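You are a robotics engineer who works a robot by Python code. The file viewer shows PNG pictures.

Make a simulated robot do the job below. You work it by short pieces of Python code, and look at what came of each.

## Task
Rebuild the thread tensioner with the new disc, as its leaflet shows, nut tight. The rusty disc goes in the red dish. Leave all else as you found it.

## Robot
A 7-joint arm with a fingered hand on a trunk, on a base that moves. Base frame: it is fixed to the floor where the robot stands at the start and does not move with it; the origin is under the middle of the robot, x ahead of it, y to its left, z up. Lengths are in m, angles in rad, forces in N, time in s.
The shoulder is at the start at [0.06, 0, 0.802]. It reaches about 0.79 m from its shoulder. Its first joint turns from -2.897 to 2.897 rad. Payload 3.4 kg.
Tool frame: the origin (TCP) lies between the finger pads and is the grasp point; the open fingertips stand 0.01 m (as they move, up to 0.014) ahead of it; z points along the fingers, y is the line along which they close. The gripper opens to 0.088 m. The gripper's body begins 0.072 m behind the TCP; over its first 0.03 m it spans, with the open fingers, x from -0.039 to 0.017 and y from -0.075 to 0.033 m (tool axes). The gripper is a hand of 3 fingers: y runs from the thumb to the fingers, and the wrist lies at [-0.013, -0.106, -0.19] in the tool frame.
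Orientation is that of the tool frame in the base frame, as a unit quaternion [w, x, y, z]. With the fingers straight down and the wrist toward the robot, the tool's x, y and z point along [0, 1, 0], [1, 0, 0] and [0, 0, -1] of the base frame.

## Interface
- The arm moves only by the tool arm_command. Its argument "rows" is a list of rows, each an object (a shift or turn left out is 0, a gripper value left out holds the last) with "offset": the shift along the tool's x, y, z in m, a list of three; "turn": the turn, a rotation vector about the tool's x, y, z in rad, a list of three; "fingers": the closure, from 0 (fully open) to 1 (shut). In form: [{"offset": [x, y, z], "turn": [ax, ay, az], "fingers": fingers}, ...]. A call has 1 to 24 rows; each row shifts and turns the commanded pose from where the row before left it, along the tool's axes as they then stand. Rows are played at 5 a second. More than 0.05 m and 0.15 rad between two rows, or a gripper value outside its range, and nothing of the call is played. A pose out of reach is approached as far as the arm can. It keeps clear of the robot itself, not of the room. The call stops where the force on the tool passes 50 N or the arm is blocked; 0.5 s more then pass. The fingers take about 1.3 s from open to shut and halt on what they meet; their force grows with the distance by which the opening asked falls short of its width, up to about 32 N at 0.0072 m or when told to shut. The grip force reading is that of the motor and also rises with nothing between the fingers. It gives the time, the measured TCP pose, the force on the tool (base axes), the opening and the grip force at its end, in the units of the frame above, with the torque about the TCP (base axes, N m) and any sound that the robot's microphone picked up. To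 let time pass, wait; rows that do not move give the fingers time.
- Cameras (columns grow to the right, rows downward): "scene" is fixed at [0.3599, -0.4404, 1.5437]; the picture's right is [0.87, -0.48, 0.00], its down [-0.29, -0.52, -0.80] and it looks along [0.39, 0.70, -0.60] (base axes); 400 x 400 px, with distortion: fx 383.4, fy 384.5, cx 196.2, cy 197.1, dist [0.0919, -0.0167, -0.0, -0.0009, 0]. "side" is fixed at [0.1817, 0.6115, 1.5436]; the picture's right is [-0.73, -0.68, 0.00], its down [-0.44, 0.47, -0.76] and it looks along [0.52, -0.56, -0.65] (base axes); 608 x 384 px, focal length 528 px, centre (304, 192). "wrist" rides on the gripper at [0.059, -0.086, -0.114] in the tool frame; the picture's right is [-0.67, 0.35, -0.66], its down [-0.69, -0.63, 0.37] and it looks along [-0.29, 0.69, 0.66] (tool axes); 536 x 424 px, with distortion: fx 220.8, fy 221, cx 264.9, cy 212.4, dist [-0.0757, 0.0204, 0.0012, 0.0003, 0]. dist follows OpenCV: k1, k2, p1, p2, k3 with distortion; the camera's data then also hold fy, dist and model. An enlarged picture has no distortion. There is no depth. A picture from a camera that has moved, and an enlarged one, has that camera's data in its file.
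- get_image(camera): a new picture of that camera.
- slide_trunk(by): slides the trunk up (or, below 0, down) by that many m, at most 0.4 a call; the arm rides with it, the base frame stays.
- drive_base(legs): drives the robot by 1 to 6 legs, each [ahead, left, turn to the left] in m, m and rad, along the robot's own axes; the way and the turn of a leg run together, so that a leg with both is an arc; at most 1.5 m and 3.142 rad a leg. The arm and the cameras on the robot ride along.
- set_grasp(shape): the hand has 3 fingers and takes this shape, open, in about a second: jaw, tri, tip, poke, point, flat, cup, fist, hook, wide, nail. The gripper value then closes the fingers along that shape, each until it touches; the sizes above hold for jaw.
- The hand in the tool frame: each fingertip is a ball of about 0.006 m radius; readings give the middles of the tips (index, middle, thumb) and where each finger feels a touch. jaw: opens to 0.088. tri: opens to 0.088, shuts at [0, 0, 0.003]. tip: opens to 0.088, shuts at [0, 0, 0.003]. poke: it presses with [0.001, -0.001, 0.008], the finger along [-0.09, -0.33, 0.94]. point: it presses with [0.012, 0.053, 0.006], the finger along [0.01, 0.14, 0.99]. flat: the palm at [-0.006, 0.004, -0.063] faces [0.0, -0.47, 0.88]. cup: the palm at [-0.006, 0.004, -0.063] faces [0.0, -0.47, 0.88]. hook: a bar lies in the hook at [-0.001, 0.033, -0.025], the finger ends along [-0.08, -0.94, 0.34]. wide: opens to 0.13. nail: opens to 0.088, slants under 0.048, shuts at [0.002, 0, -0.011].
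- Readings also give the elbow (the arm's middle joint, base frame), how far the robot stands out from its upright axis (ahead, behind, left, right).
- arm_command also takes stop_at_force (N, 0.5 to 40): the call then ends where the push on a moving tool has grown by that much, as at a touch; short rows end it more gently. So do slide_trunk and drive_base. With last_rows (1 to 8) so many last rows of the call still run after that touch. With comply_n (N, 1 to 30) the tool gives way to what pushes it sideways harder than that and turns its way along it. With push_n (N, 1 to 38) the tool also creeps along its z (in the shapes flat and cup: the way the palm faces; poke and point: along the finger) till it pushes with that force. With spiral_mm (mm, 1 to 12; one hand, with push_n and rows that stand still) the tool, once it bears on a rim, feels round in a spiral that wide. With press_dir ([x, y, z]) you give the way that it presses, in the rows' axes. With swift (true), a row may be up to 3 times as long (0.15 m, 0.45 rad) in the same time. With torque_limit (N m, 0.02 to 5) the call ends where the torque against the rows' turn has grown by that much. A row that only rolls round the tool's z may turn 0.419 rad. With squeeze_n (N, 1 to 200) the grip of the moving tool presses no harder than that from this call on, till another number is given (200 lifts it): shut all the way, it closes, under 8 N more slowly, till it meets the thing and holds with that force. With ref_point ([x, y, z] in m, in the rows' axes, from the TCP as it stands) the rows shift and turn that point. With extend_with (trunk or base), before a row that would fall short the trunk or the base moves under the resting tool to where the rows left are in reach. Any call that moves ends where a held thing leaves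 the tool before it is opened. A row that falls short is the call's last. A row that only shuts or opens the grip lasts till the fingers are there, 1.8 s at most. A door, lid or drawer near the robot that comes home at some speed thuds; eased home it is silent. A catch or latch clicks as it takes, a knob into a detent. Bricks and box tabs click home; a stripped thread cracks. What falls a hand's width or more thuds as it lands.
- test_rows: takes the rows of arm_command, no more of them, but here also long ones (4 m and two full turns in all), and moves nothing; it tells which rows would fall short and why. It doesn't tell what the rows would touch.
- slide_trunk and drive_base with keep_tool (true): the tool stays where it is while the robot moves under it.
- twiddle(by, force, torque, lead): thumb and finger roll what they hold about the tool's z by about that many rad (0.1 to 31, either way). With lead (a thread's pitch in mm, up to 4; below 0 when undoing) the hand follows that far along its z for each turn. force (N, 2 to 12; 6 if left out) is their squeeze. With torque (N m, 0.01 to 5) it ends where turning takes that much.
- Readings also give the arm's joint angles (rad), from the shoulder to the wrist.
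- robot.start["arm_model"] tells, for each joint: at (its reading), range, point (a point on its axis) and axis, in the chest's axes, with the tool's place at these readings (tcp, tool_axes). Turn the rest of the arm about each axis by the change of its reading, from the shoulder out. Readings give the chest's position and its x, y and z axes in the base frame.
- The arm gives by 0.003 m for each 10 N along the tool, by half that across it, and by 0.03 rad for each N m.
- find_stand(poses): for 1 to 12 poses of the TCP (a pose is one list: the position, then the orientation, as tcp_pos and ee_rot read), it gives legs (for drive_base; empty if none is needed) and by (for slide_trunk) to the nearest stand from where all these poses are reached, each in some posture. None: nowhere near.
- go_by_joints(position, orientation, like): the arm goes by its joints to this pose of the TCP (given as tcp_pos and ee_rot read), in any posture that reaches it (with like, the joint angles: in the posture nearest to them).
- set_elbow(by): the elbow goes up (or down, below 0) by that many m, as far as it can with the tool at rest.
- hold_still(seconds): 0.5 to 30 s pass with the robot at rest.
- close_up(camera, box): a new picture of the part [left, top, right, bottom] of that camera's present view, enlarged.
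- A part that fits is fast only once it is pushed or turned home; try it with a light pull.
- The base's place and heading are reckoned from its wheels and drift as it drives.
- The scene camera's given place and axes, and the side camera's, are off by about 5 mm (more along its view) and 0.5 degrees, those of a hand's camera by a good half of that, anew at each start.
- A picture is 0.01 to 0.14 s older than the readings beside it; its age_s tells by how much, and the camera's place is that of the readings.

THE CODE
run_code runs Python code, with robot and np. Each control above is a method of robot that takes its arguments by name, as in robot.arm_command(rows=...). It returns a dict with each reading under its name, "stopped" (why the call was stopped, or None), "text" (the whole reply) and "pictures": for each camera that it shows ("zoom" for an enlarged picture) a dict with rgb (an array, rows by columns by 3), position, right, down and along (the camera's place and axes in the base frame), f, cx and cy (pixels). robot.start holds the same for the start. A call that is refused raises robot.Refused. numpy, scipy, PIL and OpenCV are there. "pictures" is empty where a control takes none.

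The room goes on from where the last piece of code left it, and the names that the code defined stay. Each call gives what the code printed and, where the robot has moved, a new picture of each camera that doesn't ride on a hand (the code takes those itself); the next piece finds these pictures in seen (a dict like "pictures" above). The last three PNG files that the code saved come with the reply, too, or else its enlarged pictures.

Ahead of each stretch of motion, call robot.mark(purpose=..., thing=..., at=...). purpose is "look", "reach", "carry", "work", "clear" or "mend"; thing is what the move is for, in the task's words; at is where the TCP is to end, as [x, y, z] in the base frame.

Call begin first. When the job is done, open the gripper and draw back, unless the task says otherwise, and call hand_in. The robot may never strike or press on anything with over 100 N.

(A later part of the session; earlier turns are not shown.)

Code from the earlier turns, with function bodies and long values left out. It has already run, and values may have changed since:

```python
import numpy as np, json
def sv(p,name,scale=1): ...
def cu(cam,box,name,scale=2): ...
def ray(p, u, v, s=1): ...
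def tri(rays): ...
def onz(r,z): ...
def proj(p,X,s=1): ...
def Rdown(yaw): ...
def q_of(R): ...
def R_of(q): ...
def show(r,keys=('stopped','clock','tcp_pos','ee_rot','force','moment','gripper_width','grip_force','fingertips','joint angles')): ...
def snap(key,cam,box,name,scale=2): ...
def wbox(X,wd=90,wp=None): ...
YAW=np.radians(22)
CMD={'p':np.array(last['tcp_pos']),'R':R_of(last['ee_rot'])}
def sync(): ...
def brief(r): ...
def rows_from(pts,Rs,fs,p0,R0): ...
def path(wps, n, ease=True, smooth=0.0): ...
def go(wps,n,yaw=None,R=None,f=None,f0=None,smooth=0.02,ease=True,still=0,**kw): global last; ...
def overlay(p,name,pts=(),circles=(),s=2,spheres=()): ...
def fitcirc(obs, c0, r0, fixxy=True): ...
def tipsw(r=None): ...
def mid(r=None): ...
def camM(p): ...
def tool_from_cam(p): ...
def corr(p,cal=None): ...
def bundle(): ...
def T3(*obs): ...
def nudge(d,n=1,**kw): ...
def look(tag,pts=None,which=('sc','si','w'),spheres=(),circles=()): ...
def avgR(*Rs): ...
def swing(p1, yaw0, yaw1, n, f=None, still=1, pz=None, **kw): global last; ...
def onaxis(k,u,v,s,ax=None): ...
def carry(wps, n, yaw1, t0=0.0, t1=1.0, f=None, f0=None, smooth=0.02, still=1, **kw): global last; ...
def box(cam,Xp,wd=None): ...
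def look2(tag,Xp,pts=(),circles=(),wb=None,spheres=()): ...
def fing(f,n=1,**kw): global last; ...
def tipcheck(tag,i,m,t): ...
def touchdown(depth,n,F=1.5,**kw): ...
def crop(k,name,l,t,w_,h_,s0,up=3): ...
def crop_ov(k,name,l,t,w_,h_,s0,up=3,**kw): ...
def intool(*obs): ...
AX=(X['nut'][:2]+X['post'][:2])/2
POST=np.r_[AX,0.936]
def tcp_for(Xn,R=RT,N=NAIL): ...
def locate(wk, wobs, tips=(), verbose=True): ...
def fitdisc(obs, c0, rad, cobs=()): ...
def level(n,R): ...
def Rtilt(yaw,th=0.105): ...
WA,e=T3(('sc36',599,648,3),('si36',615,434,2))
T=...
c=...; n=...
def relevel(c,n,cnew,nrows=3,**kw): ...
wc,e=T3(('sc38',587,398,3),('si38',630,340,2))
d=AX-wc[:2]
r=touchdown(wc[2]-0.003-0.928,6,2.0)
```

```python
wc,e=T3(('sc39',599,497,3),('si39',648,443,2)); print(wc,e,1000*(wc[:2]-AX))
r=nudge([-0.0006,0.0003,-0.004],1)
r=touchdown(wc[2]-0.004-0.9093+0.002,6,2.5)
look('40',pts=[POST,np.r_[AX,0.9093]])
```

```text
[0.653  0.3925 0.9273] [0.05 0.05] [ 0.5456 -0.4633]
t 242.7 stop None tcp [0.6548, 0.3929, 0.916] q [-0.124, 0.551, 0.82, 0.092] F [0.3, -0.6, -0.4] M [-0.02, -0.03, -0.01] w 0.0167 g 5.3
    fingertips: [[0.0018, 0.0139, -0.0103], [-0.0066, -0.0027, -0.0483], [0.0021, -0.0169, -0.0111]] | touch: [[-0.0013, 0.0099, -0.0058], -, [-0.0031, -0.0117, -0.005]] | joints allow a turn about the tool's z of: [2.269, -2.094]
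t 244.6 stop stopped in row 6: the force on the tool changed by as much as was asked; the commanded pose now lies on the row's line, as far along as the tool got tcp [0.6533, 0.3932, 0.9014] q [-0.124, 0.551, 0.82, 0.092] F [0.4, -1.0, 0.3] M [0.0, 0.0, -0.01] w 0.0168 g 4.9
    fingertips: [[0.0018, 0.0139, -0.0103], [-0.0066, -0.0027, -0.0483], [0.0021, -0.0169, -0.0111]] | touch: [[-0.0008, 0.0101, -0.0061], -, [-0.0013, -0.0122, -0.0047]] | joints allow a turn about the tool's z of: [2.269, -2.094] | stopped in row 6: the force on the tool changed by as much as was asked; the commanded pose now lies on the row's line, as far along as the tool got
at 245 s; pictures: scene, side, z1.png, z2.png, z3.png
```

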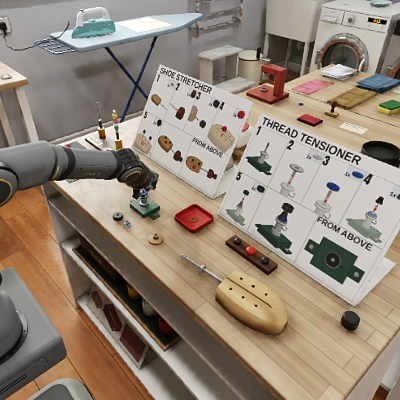

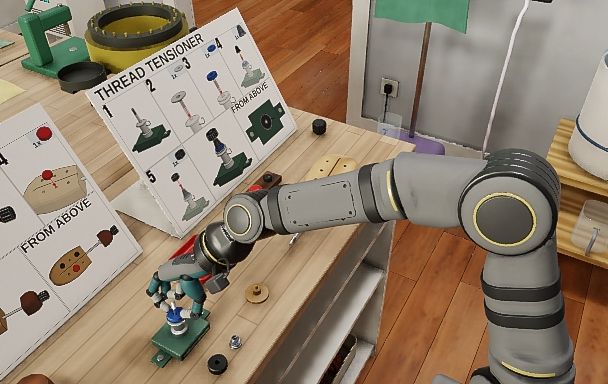

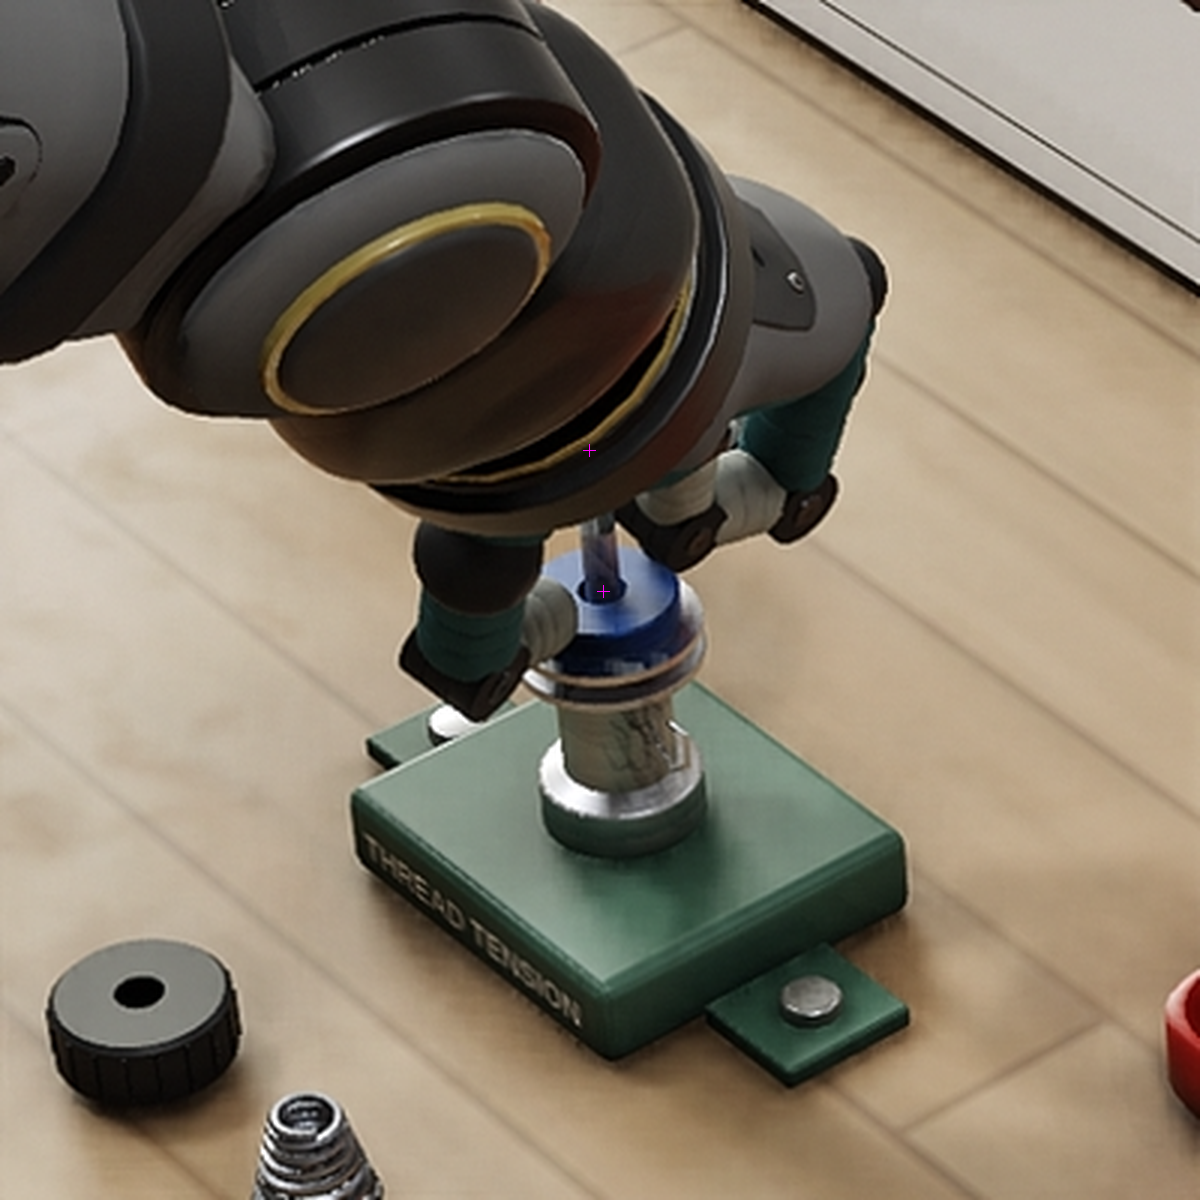

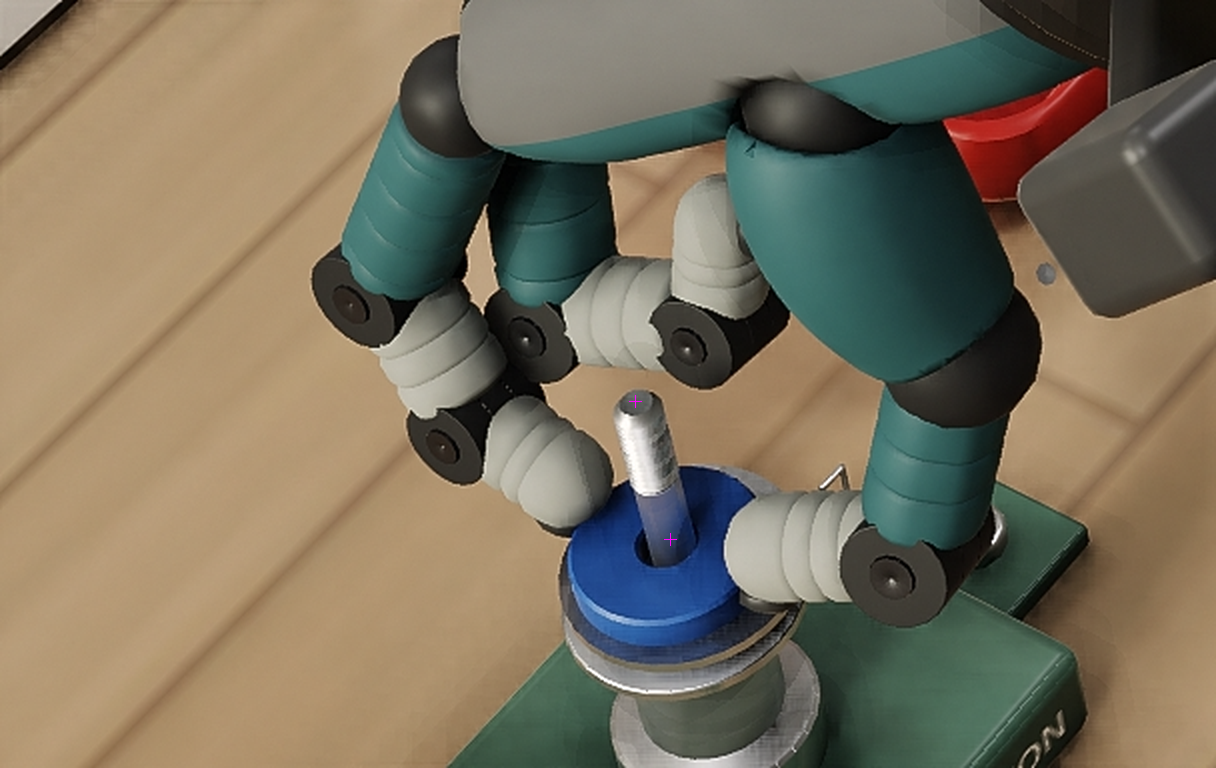

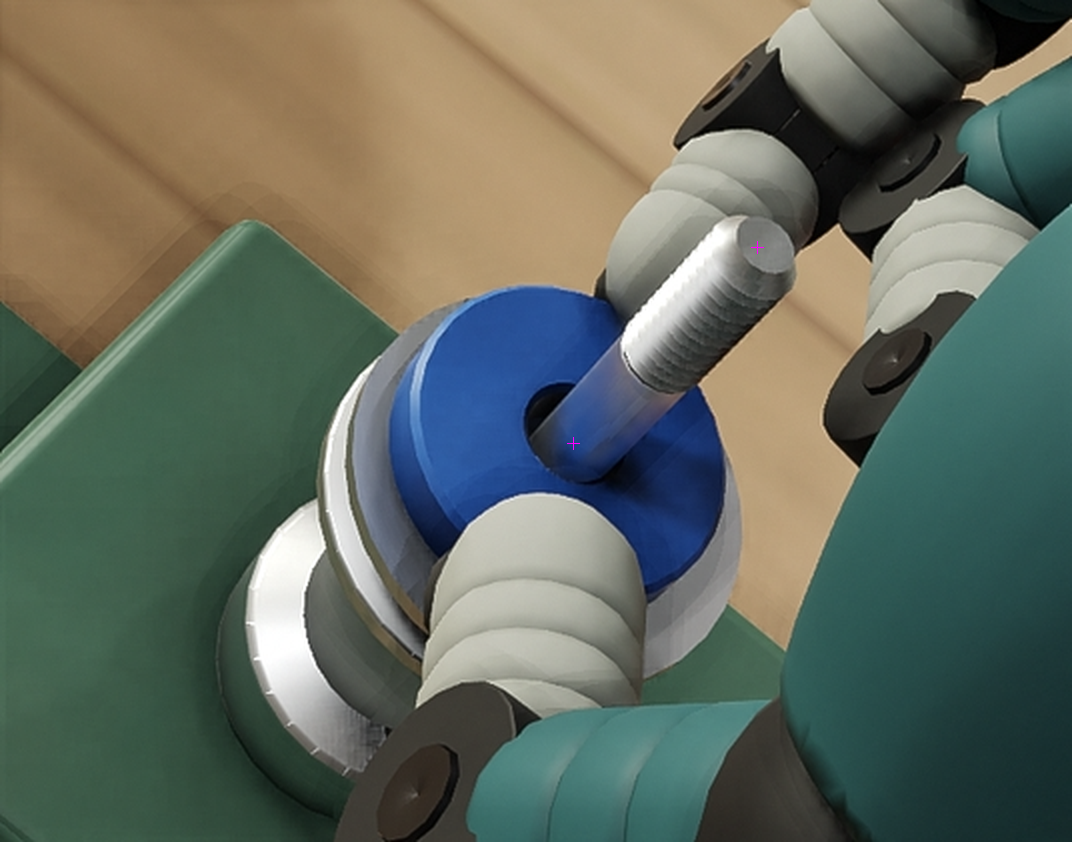

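```python
SP,e=T3(('sc40',305,1117,3),('si36',421,627,2)); print(SP,e)
robot.mark(purpose='clear',thing='blue washer',at=[*AX,0.95])
fing(0.62)
R0=Rdown(YAW)
tgt=np.r_[SP[:2],0.8638]-R0@np.array([-0.0002,0.0006,0])
robot.mark(purpose='reach',thing='spring',at=list(tgt))
p0=CMD['p'].copy()
r=go([np.r_[p0[:2],0.930]],3,ease=False)
r=go([np.r_[p0[:2],0.952],np.r_[tgt[:2],0.950]],7,R=R0,smooth=0.018)
last=robot.set_grasp(shape='tri'); brief(last)
r=carry([tgt+[0,0,0.010]],7,YAW,f=0.64,f0=0.0,t1=0.8,still=0)
r=go([tgt],2,still=2,stop_at_force=3)
look2('41',SP,pts=[SP])
```

```text
[0.5807 0.3447 0.869 ] [0.05 0.05]
t 245.8 stop None tcp [0.6534, 0.3935, 0.9013] q [-0.124, 0.551, 0.82, 0.092] F [1.2, -0.1, 0.4] M [-0.01, -0.01, 0.01] w 0.0328 g 0.0
    mean force: [-0.02, -0.36, 0.24] | fingertips: [[0.0011, 0.023, -0.0101], [-0.0058, -0.0033, -0.0409], [0.001, -0.0234, -0.0114]] | joints allow a turn about the tool's z of: [2.269, -2.094]
t 246.8 stop None tcp [0.6531, 0.3942, 0.9312] q [-0.123, 0.551, 0.82, 0.091] F [-0.1, -0.7, 0.0] M [-0.01, -0.01, 0.01] w 0.0329 g 0.0
    fingertips: [[0.0011, 0.023, -0.0101], [-0.0064, -0.0033, -0.0401], [0.001, -0.0234, -0.0114]] | joints allow a turn about the tool's z of: [2.094, -2.094]
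t 249.3 stop None tcp [0.5829, 0.3461, 0.9517] q [-0.004, 0.56, 0.829, 0.002] F [-0.2, 0.6, 0.2] M [-0.01, -0.04, 0.02] w 0.0329 g 0.0
    fingertips: [[0.0011, 0.023, -0.0101], [-0.0064, -0.0033, -0.0401], [0.001, -0.0234, -0.0114]] | joints allow a turn about the tool's z of: [2.443, -2.618]
t 250.2 stop None tcp [0.5829, 0.3462, 0.9517] q [-0.004, 0.56, 0.829, 0.002] F [-1.0, -0.3, -0.3] M [-0.04, -0.02, 0.01] w 0.0802 g 0.0
    fingertips: [[0.0058, 0.0468, 0.0031], [-0.0085, 0.0451, 0.0039], [0.0004, -0.05, 0.0008]]
t 252.1 stop None tcp [0.5796, 0.3449, 0.8757] q [0.001, 0.56, 0.828, 0.002] F [0.5, 0.0, -0.2] M [0.0, 0.01, 0.0] w 0.0322 g 0.0
    fingertips: [[0.0074, 0.022, 0.0043], [-0.0084, 0.0221, 0.0032], [0.0001, -0.0223, 0.0037]] | joints allow a turn about the tool's z of: [0.0, -3.491]
t 253.0 stop None tcp [0.5817, 0.344, 0.8652] q [0.001, 0.56, 0.828, 0.002] F [0.4, -0.9, 0.1] M [0.02, 0.0, -0.03] w 0.0319 g 0.0
    mean force: [0.64, -0.17, -0.21] | fingertips: [[0.0074, 0.022, 0.0043], [-0.0084, 0.0221, 0.0032], [0.0001, -0.0223, 0.0037]] | joints allow a turn about the tool's z of: [0.0, -3.491]
at 253 s; pictures: scene, side, z1.png, z2.png, z3.png
```

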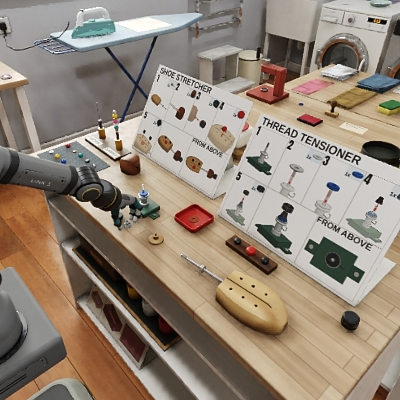

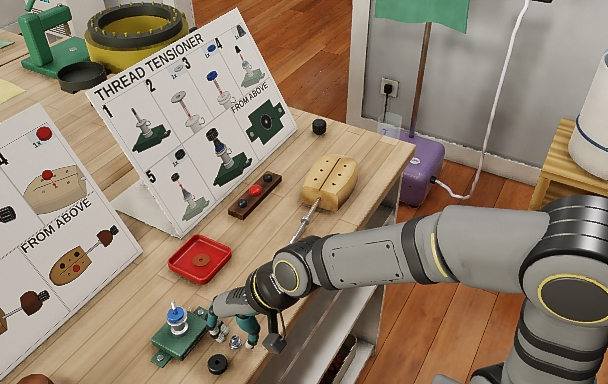

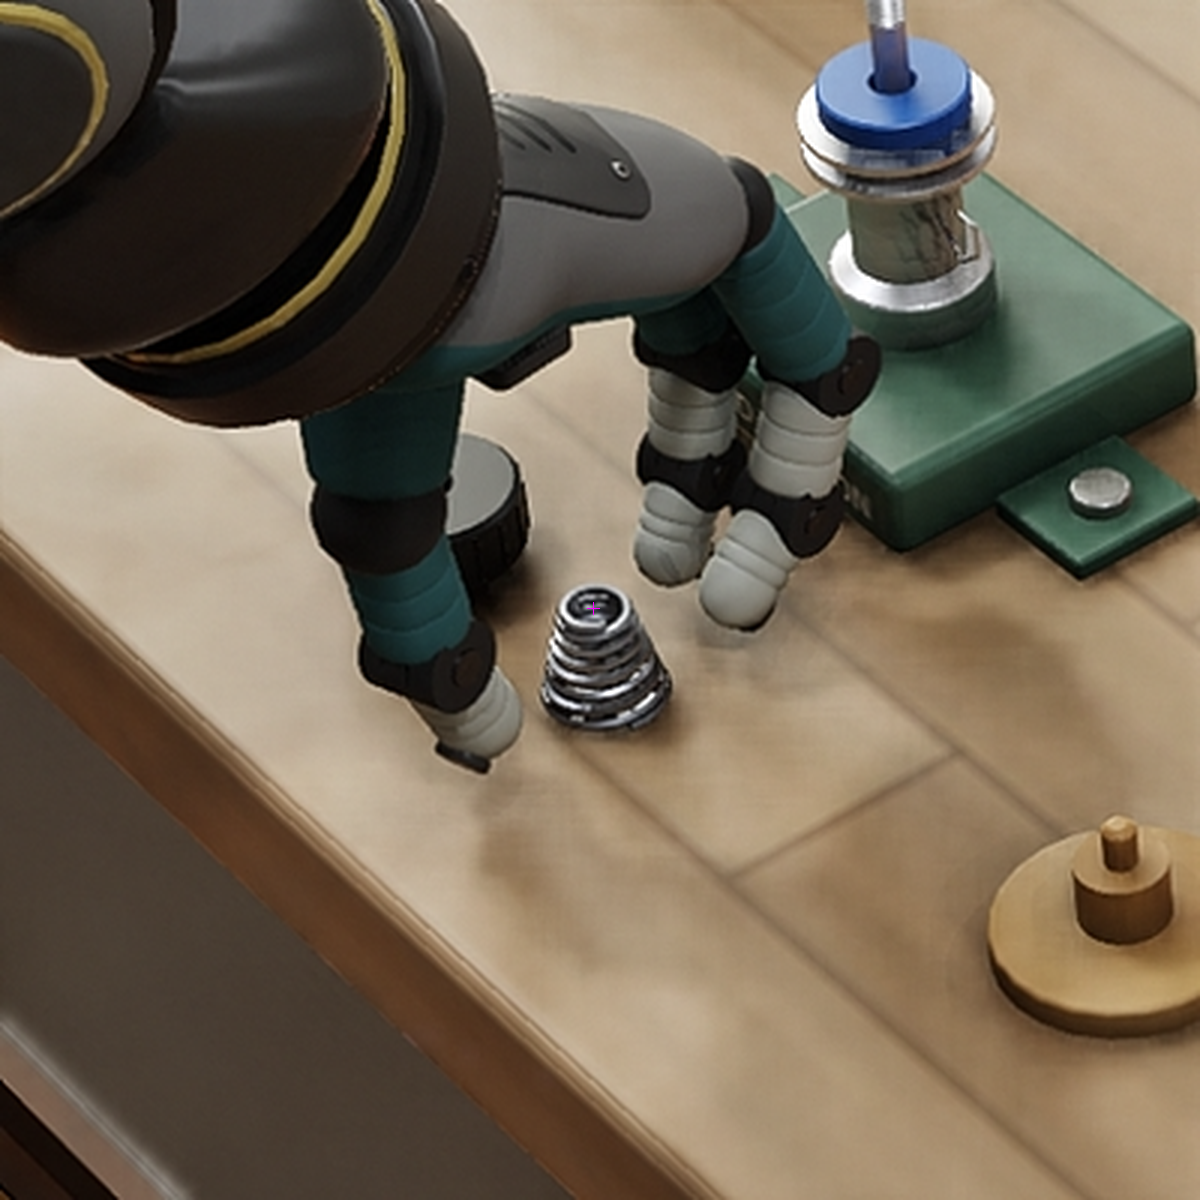

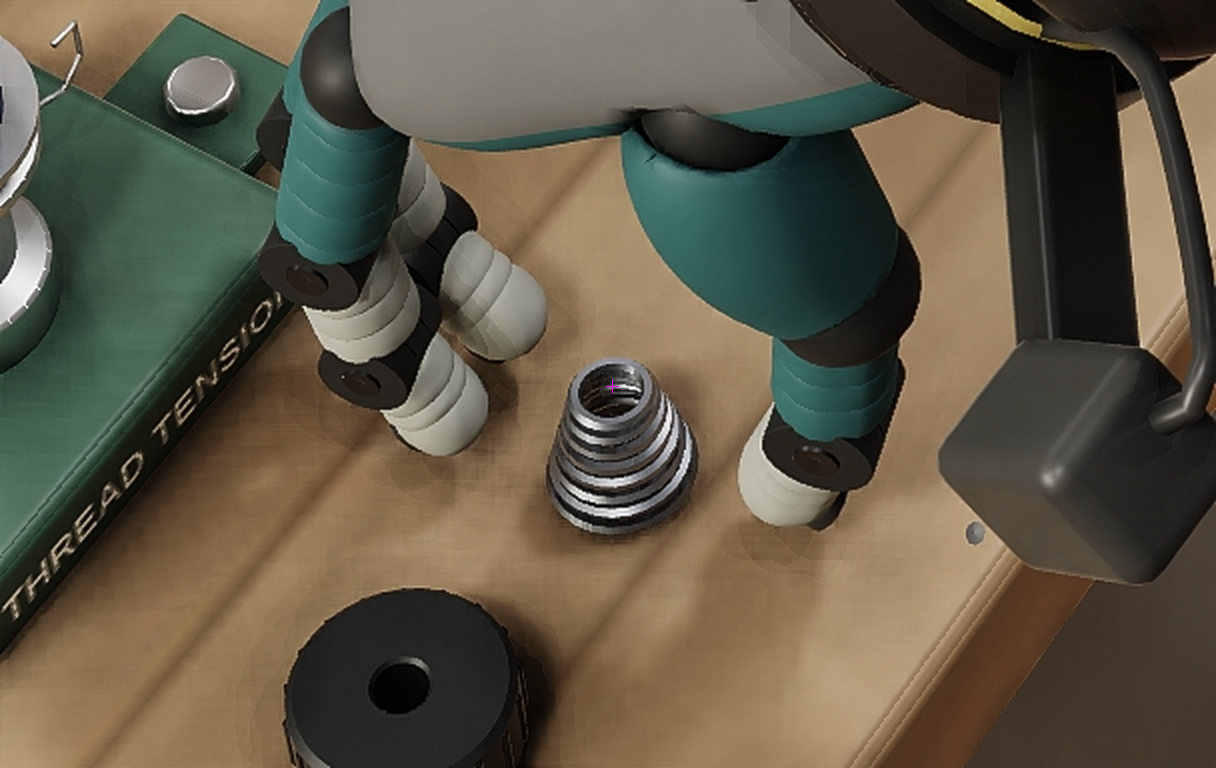

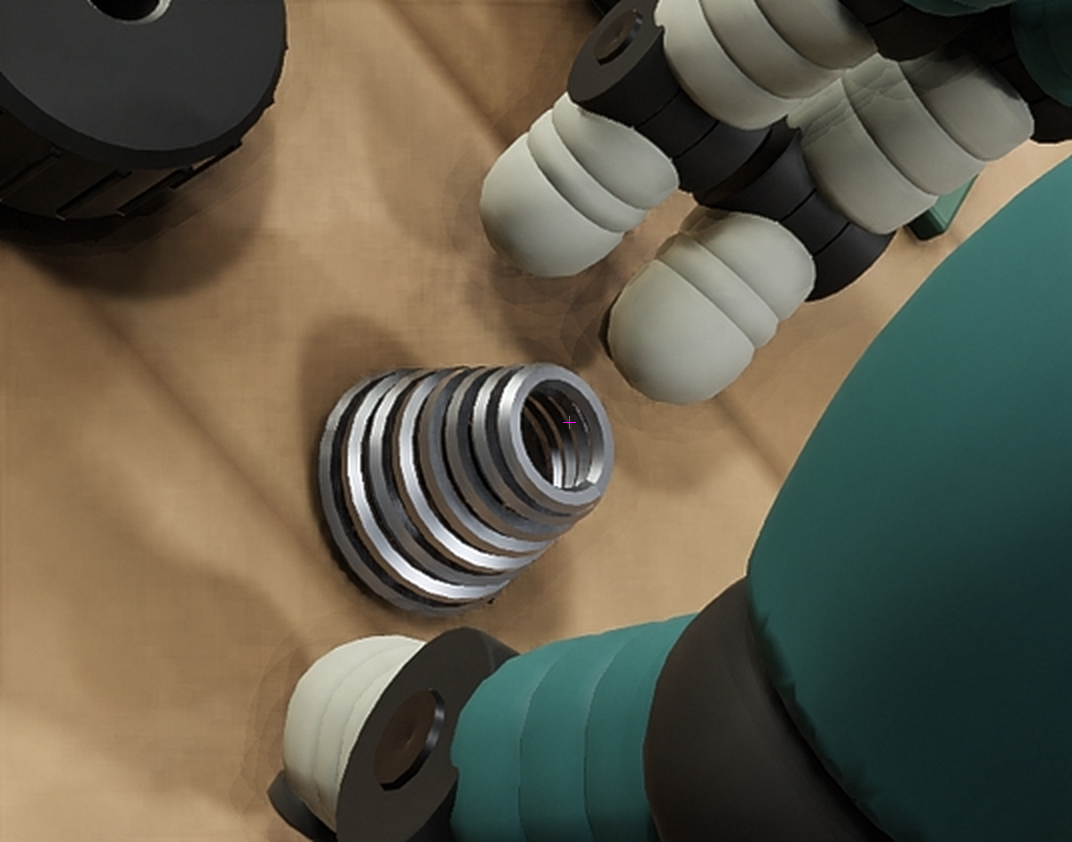

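```python
tp=[]
for nm,o in (('index',(670,549,443,411)),('middle',(736,591,503,315)),('thumb',(485,720,787,477))):
    q,e=T3(('sc41',o[0],o[1],3),('si41',o[2],o[3],2)); tp.append(q)
    print(nm,q,e,np.round(1000*(CMD['R'].T@(q-SP)),1))
print(last['fingertips'])
T,R,tps=locate('w41',[(SP,561,434)],[('sc41',0,670,549,3),('si41',0,443,411,2),('sc41',1,736,591,3),('si41',1,503,315,2),('sc41',2,485,720,3),('si41',2,787,477,2)])
for q in tps: print(np.round(1000*(CMD['R'].T@(q-SP)),1))
look2('42',SP,pts=[SP])
```

```text
index [0.5976 0.3592 0.8626] [0.29 0.29] [ 7.2 21.1  6.4]
middle [0.6028 0.3449 0.8631] [0.14 0.14] [-8.  20.5  6. ]
thumb [0.5593 0.3358 0.8626] [0.59 0.59] [ -0.2 -23.2   6.4]
[[0.0074, 0.022, 0.0043], [-0.0084, 0.0221, 0.0032], [0.0001, -0.0223, 0.0037]]
true tcp [0.5798 0.3439 0.8663] cmd [0.5801 0.3446 0.8638] diff [-0.3 -0.7  2.5] cost 5.0
  tip 0 [0.5976 0.3592 0.8624] rel axis [-10.8 -63.4]
  tip 1 [0.6029 0.3448 0.863 ] rel axis [-26.1 -63.9]
  tip 2 [0.5592 0.3358 0.8625] rel axis [ -18.  -107.8]
[ 7.1 21.1  6.6]
[-8.2 20.6  6. ]
[ -0.2 -23.3   6.5]
at 253 s; pictures: z1.png, z2.png, z3.png
```

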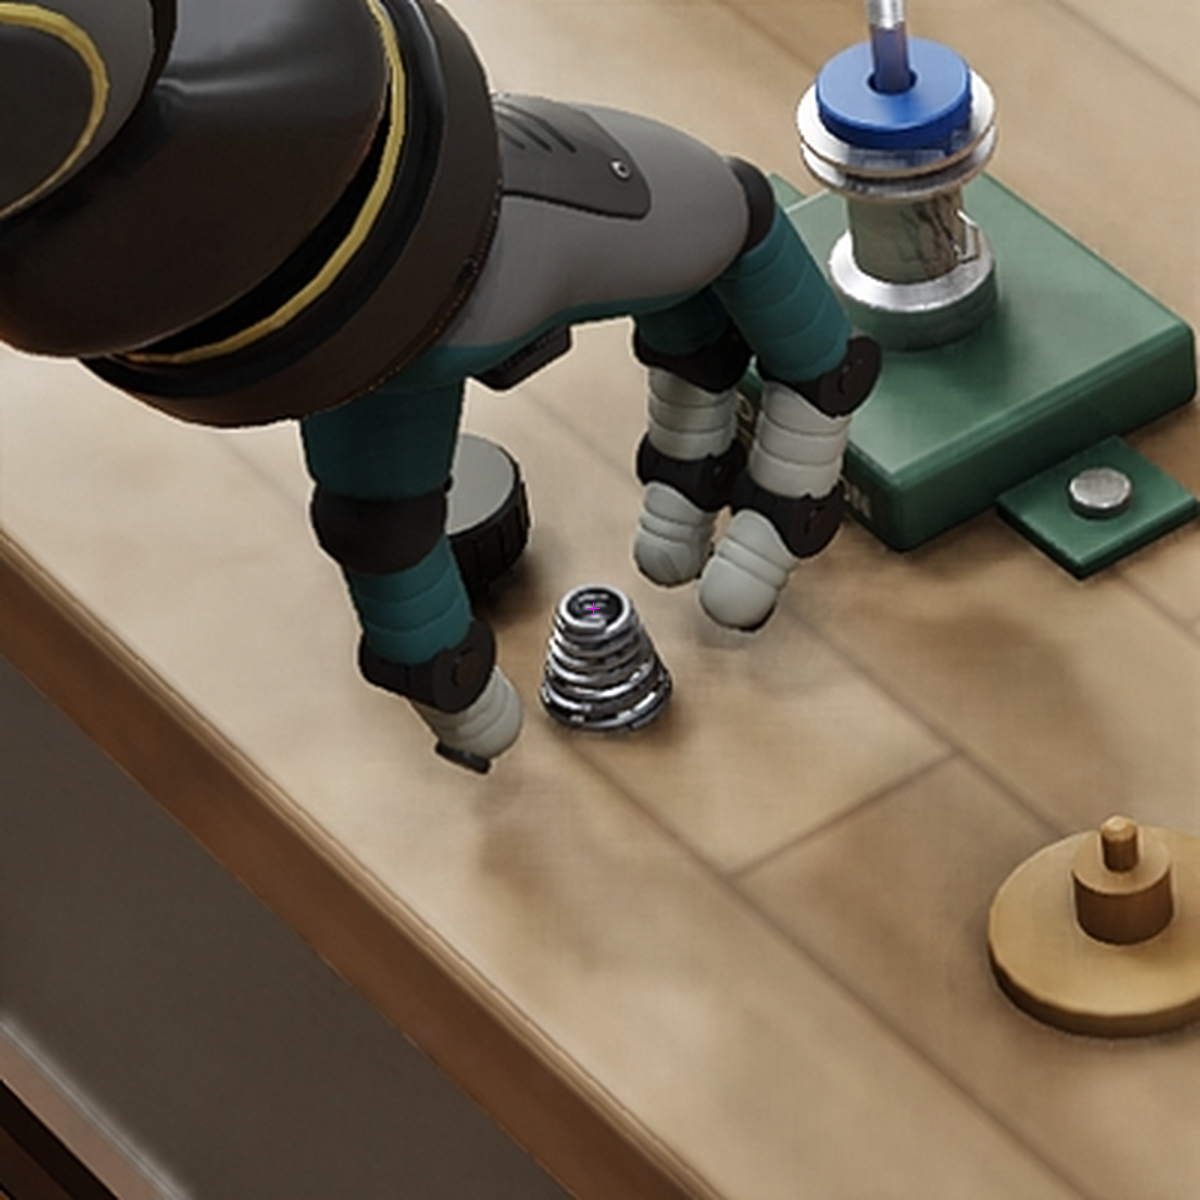

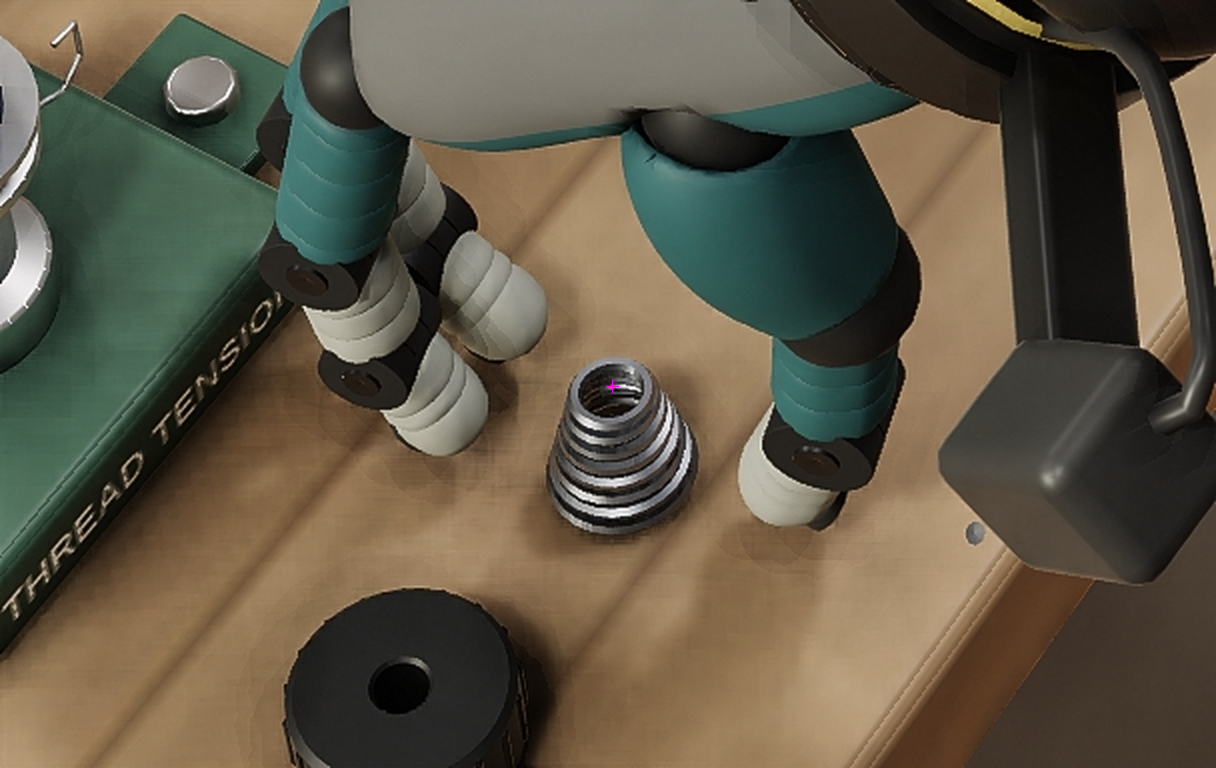

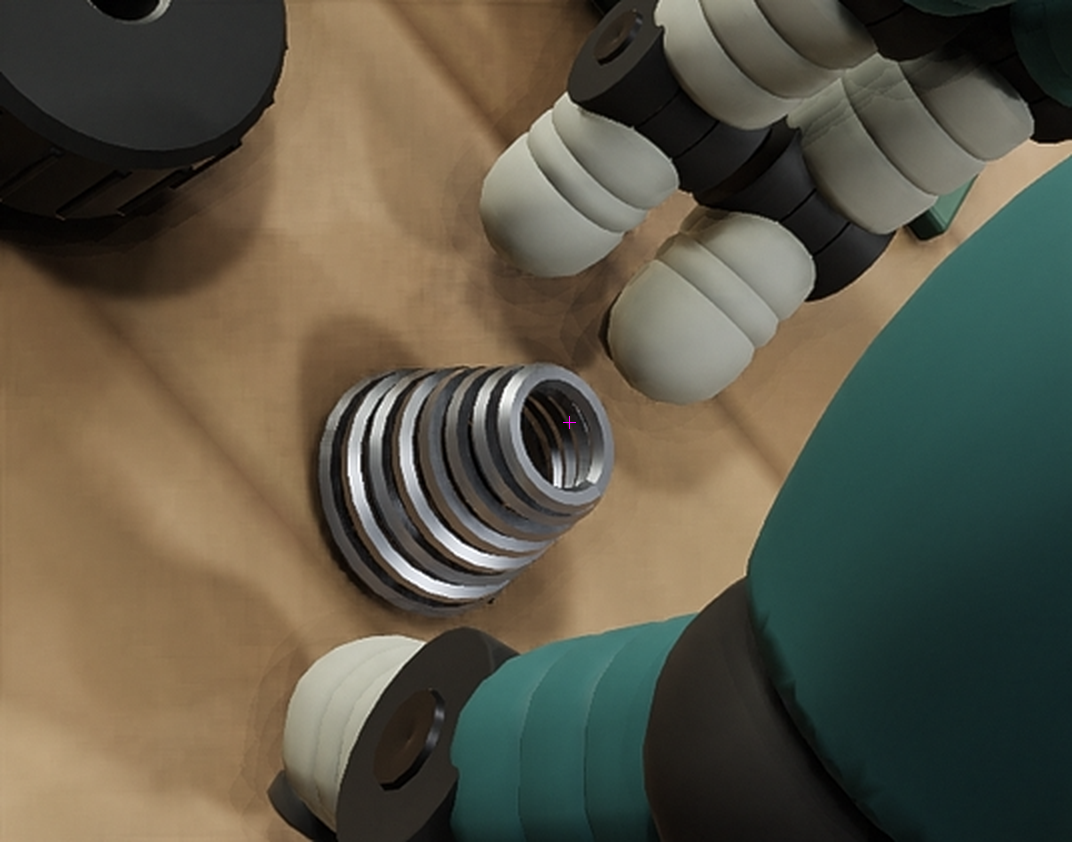

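```python
robot.mark(purpose='reach',thing='conical spring',at=[0.5801,0.3446,0.8618])
r=robot.arm_command(rows=[{'offset':[0,0,0.002],'fingers':0.70},{'fingers':1.0},{'offset':[0,0,0]}],squeeze_n=4); last=r; brief(r)
CMD['p']=CMD['p']-[0,0,0.002]
look2('43',SP,pts=[SP])
```

```text
t 254.8 stop None tcp [0.5794, 0.3453, 0.864] q [0.001, 0.56, 0.828, 0.002] F [0.4, 0.3, 1.5] M [0.02, -0.03, -0.01] w 0.006 g 3.7
    mean force: [0.26, 0.12, 0.84] | fingertips: [[0.0079, 0.0063, 0.004], [-0.0078, 0.0095, 0.004], [0.0008, -0.0118, 0.0024]] | touch: [[0.0048, 0.0029, 0.0049], [-0.0046, 0.007, 0.0062], [-0.0002, -0.0089, 0.0035]] | joints allow a turn about the tool's z of: [0.0, -3.491]
at 255 s; pictures: scene, side, z1.png, z2.png, z3.png
```

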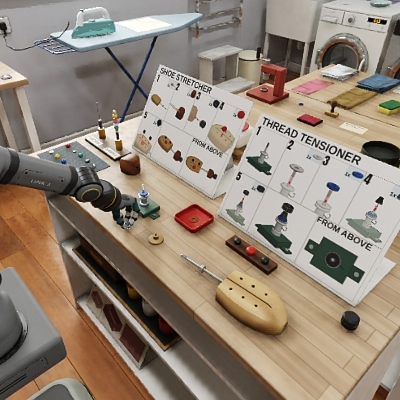

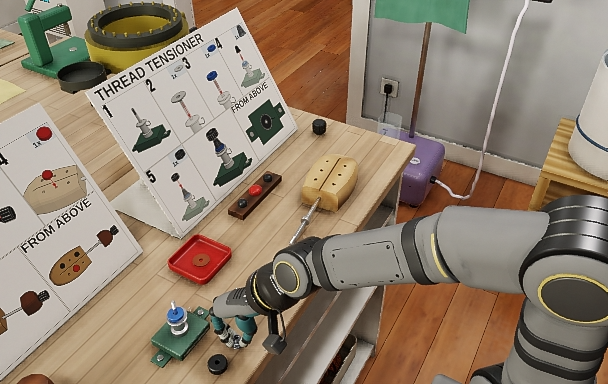

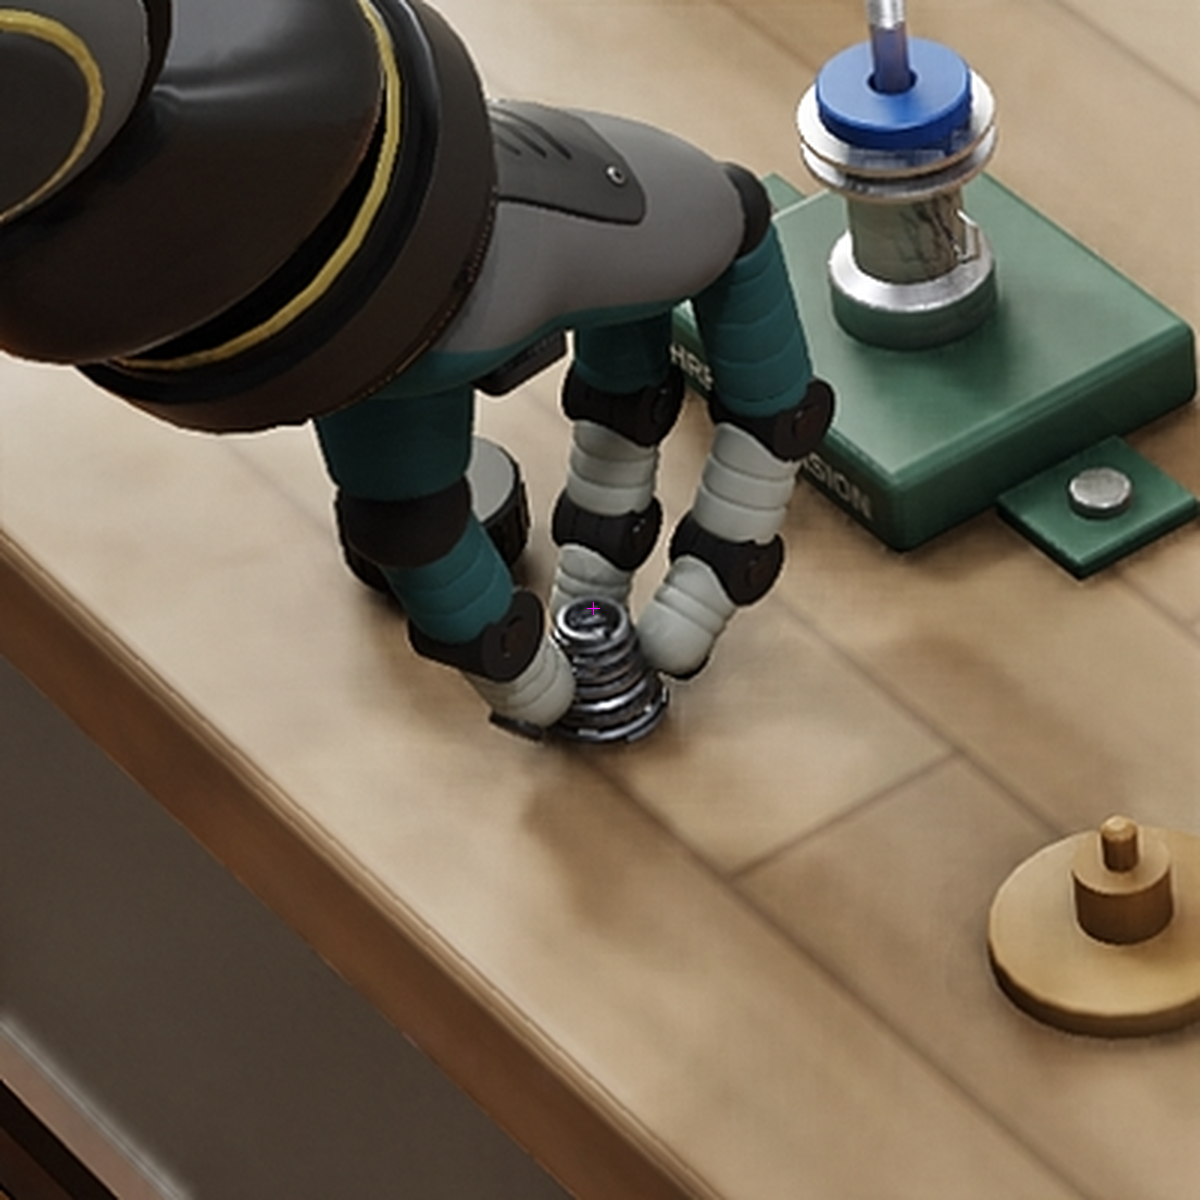

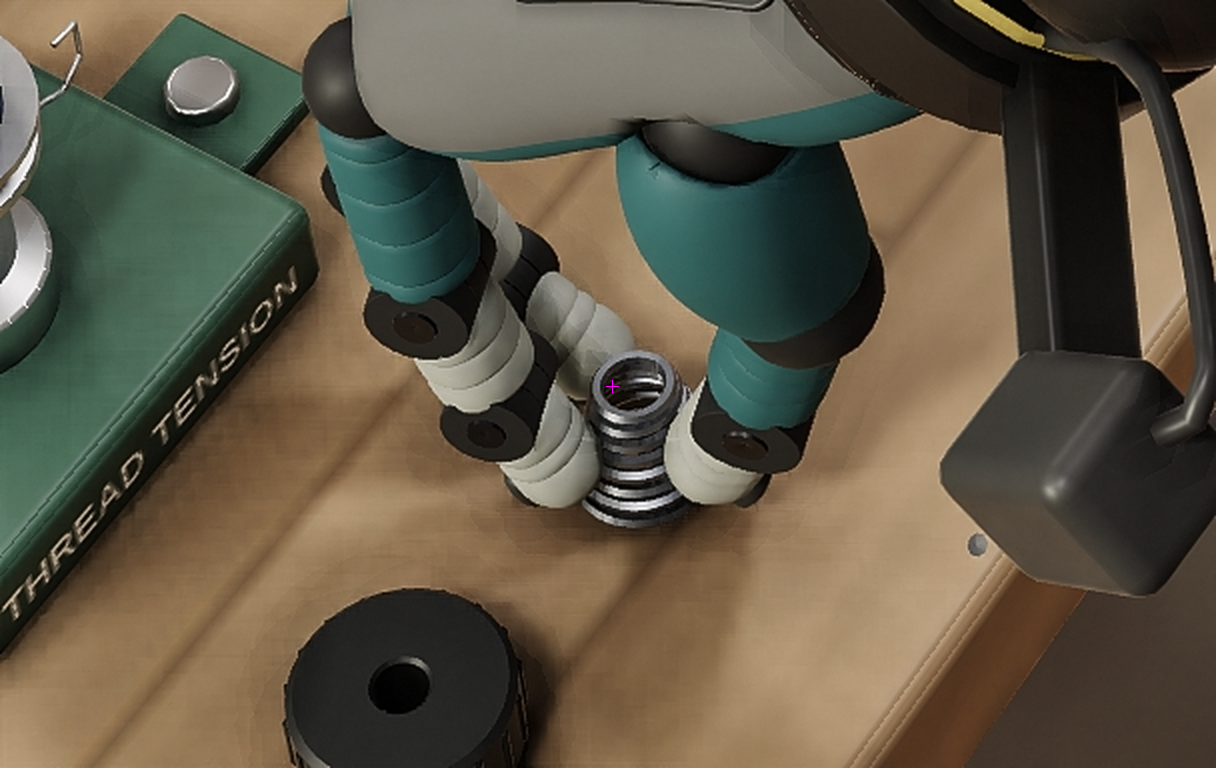

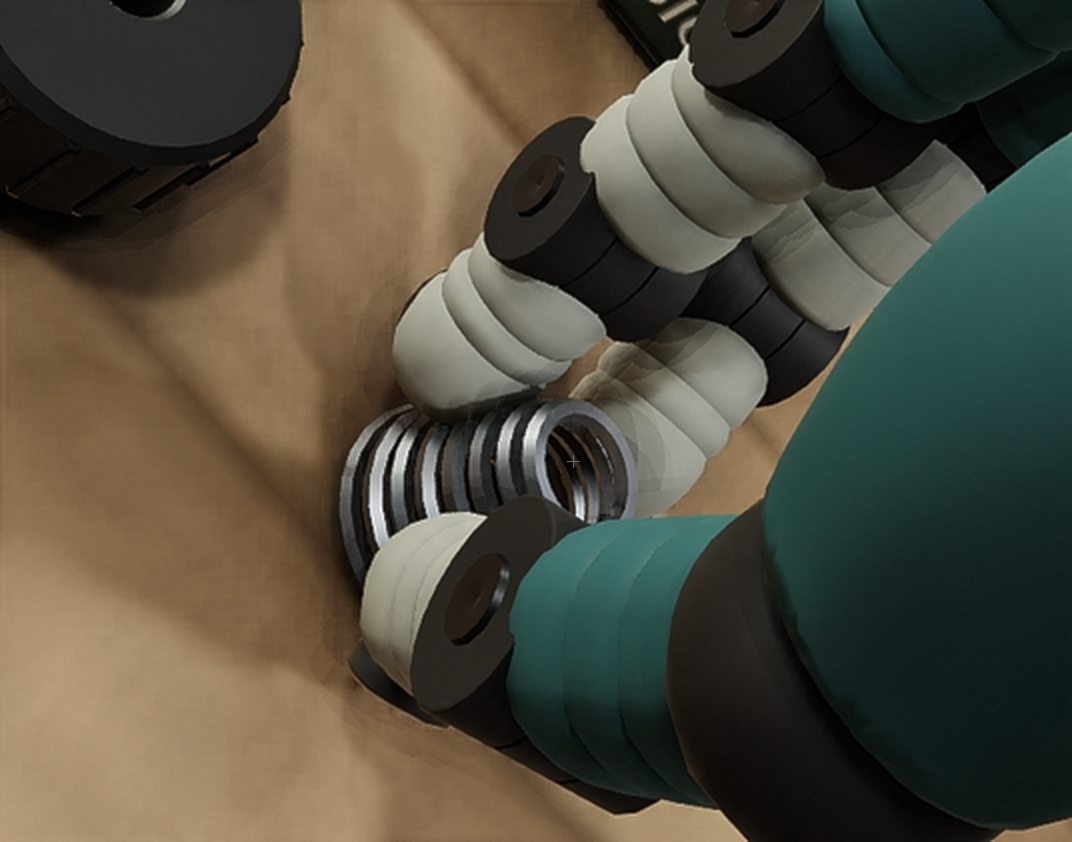

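```python
off=np.array([-0.0016,-0.0004,0])
tgt=np.r_[AX,0.953]-Rdown(YAW)@off
robot.mark(purpose='carry',thing='conical spring',at=[float(tgt[0]),float(tgt[1]),0.921])
p=CMD['p'].copy()
r=go([[p[0],p[1],0.925],[p[0]+0.022,p[1]+0.015,0.963],[tgt[0],tgt[1],0.963],tgt],17,yaw=YAW,smooth=0.02,still=1)
look('44',pts=[POST,np.r_[AX,0.958]])
```

```text
t 258.7 stop None tcp [0.6522, 0.3934, 0.9525] q [0.001, 0.56, 0.828, 0.001] F [0.3, -0.1, -0.4] M [-0.01, -0.01, 0.0] w 0.0052 g 3.9
    fingertips: [[0.0079, 0.0063, 0.004], [-0.0067, 0.009, 0.004], [0.0008, -0.0127, 0.0027]] | touch: [[0.0044, 0.0025, 0.005], [-0.0043, 0.0061, 0.0052], [0.0, -0.0084, 0.0042]] | joints allow a turn about the tool's z of: [1.92, -1.92]
at 259 s; pictures: scene, side, z1.png, z2.png, z3.png
```

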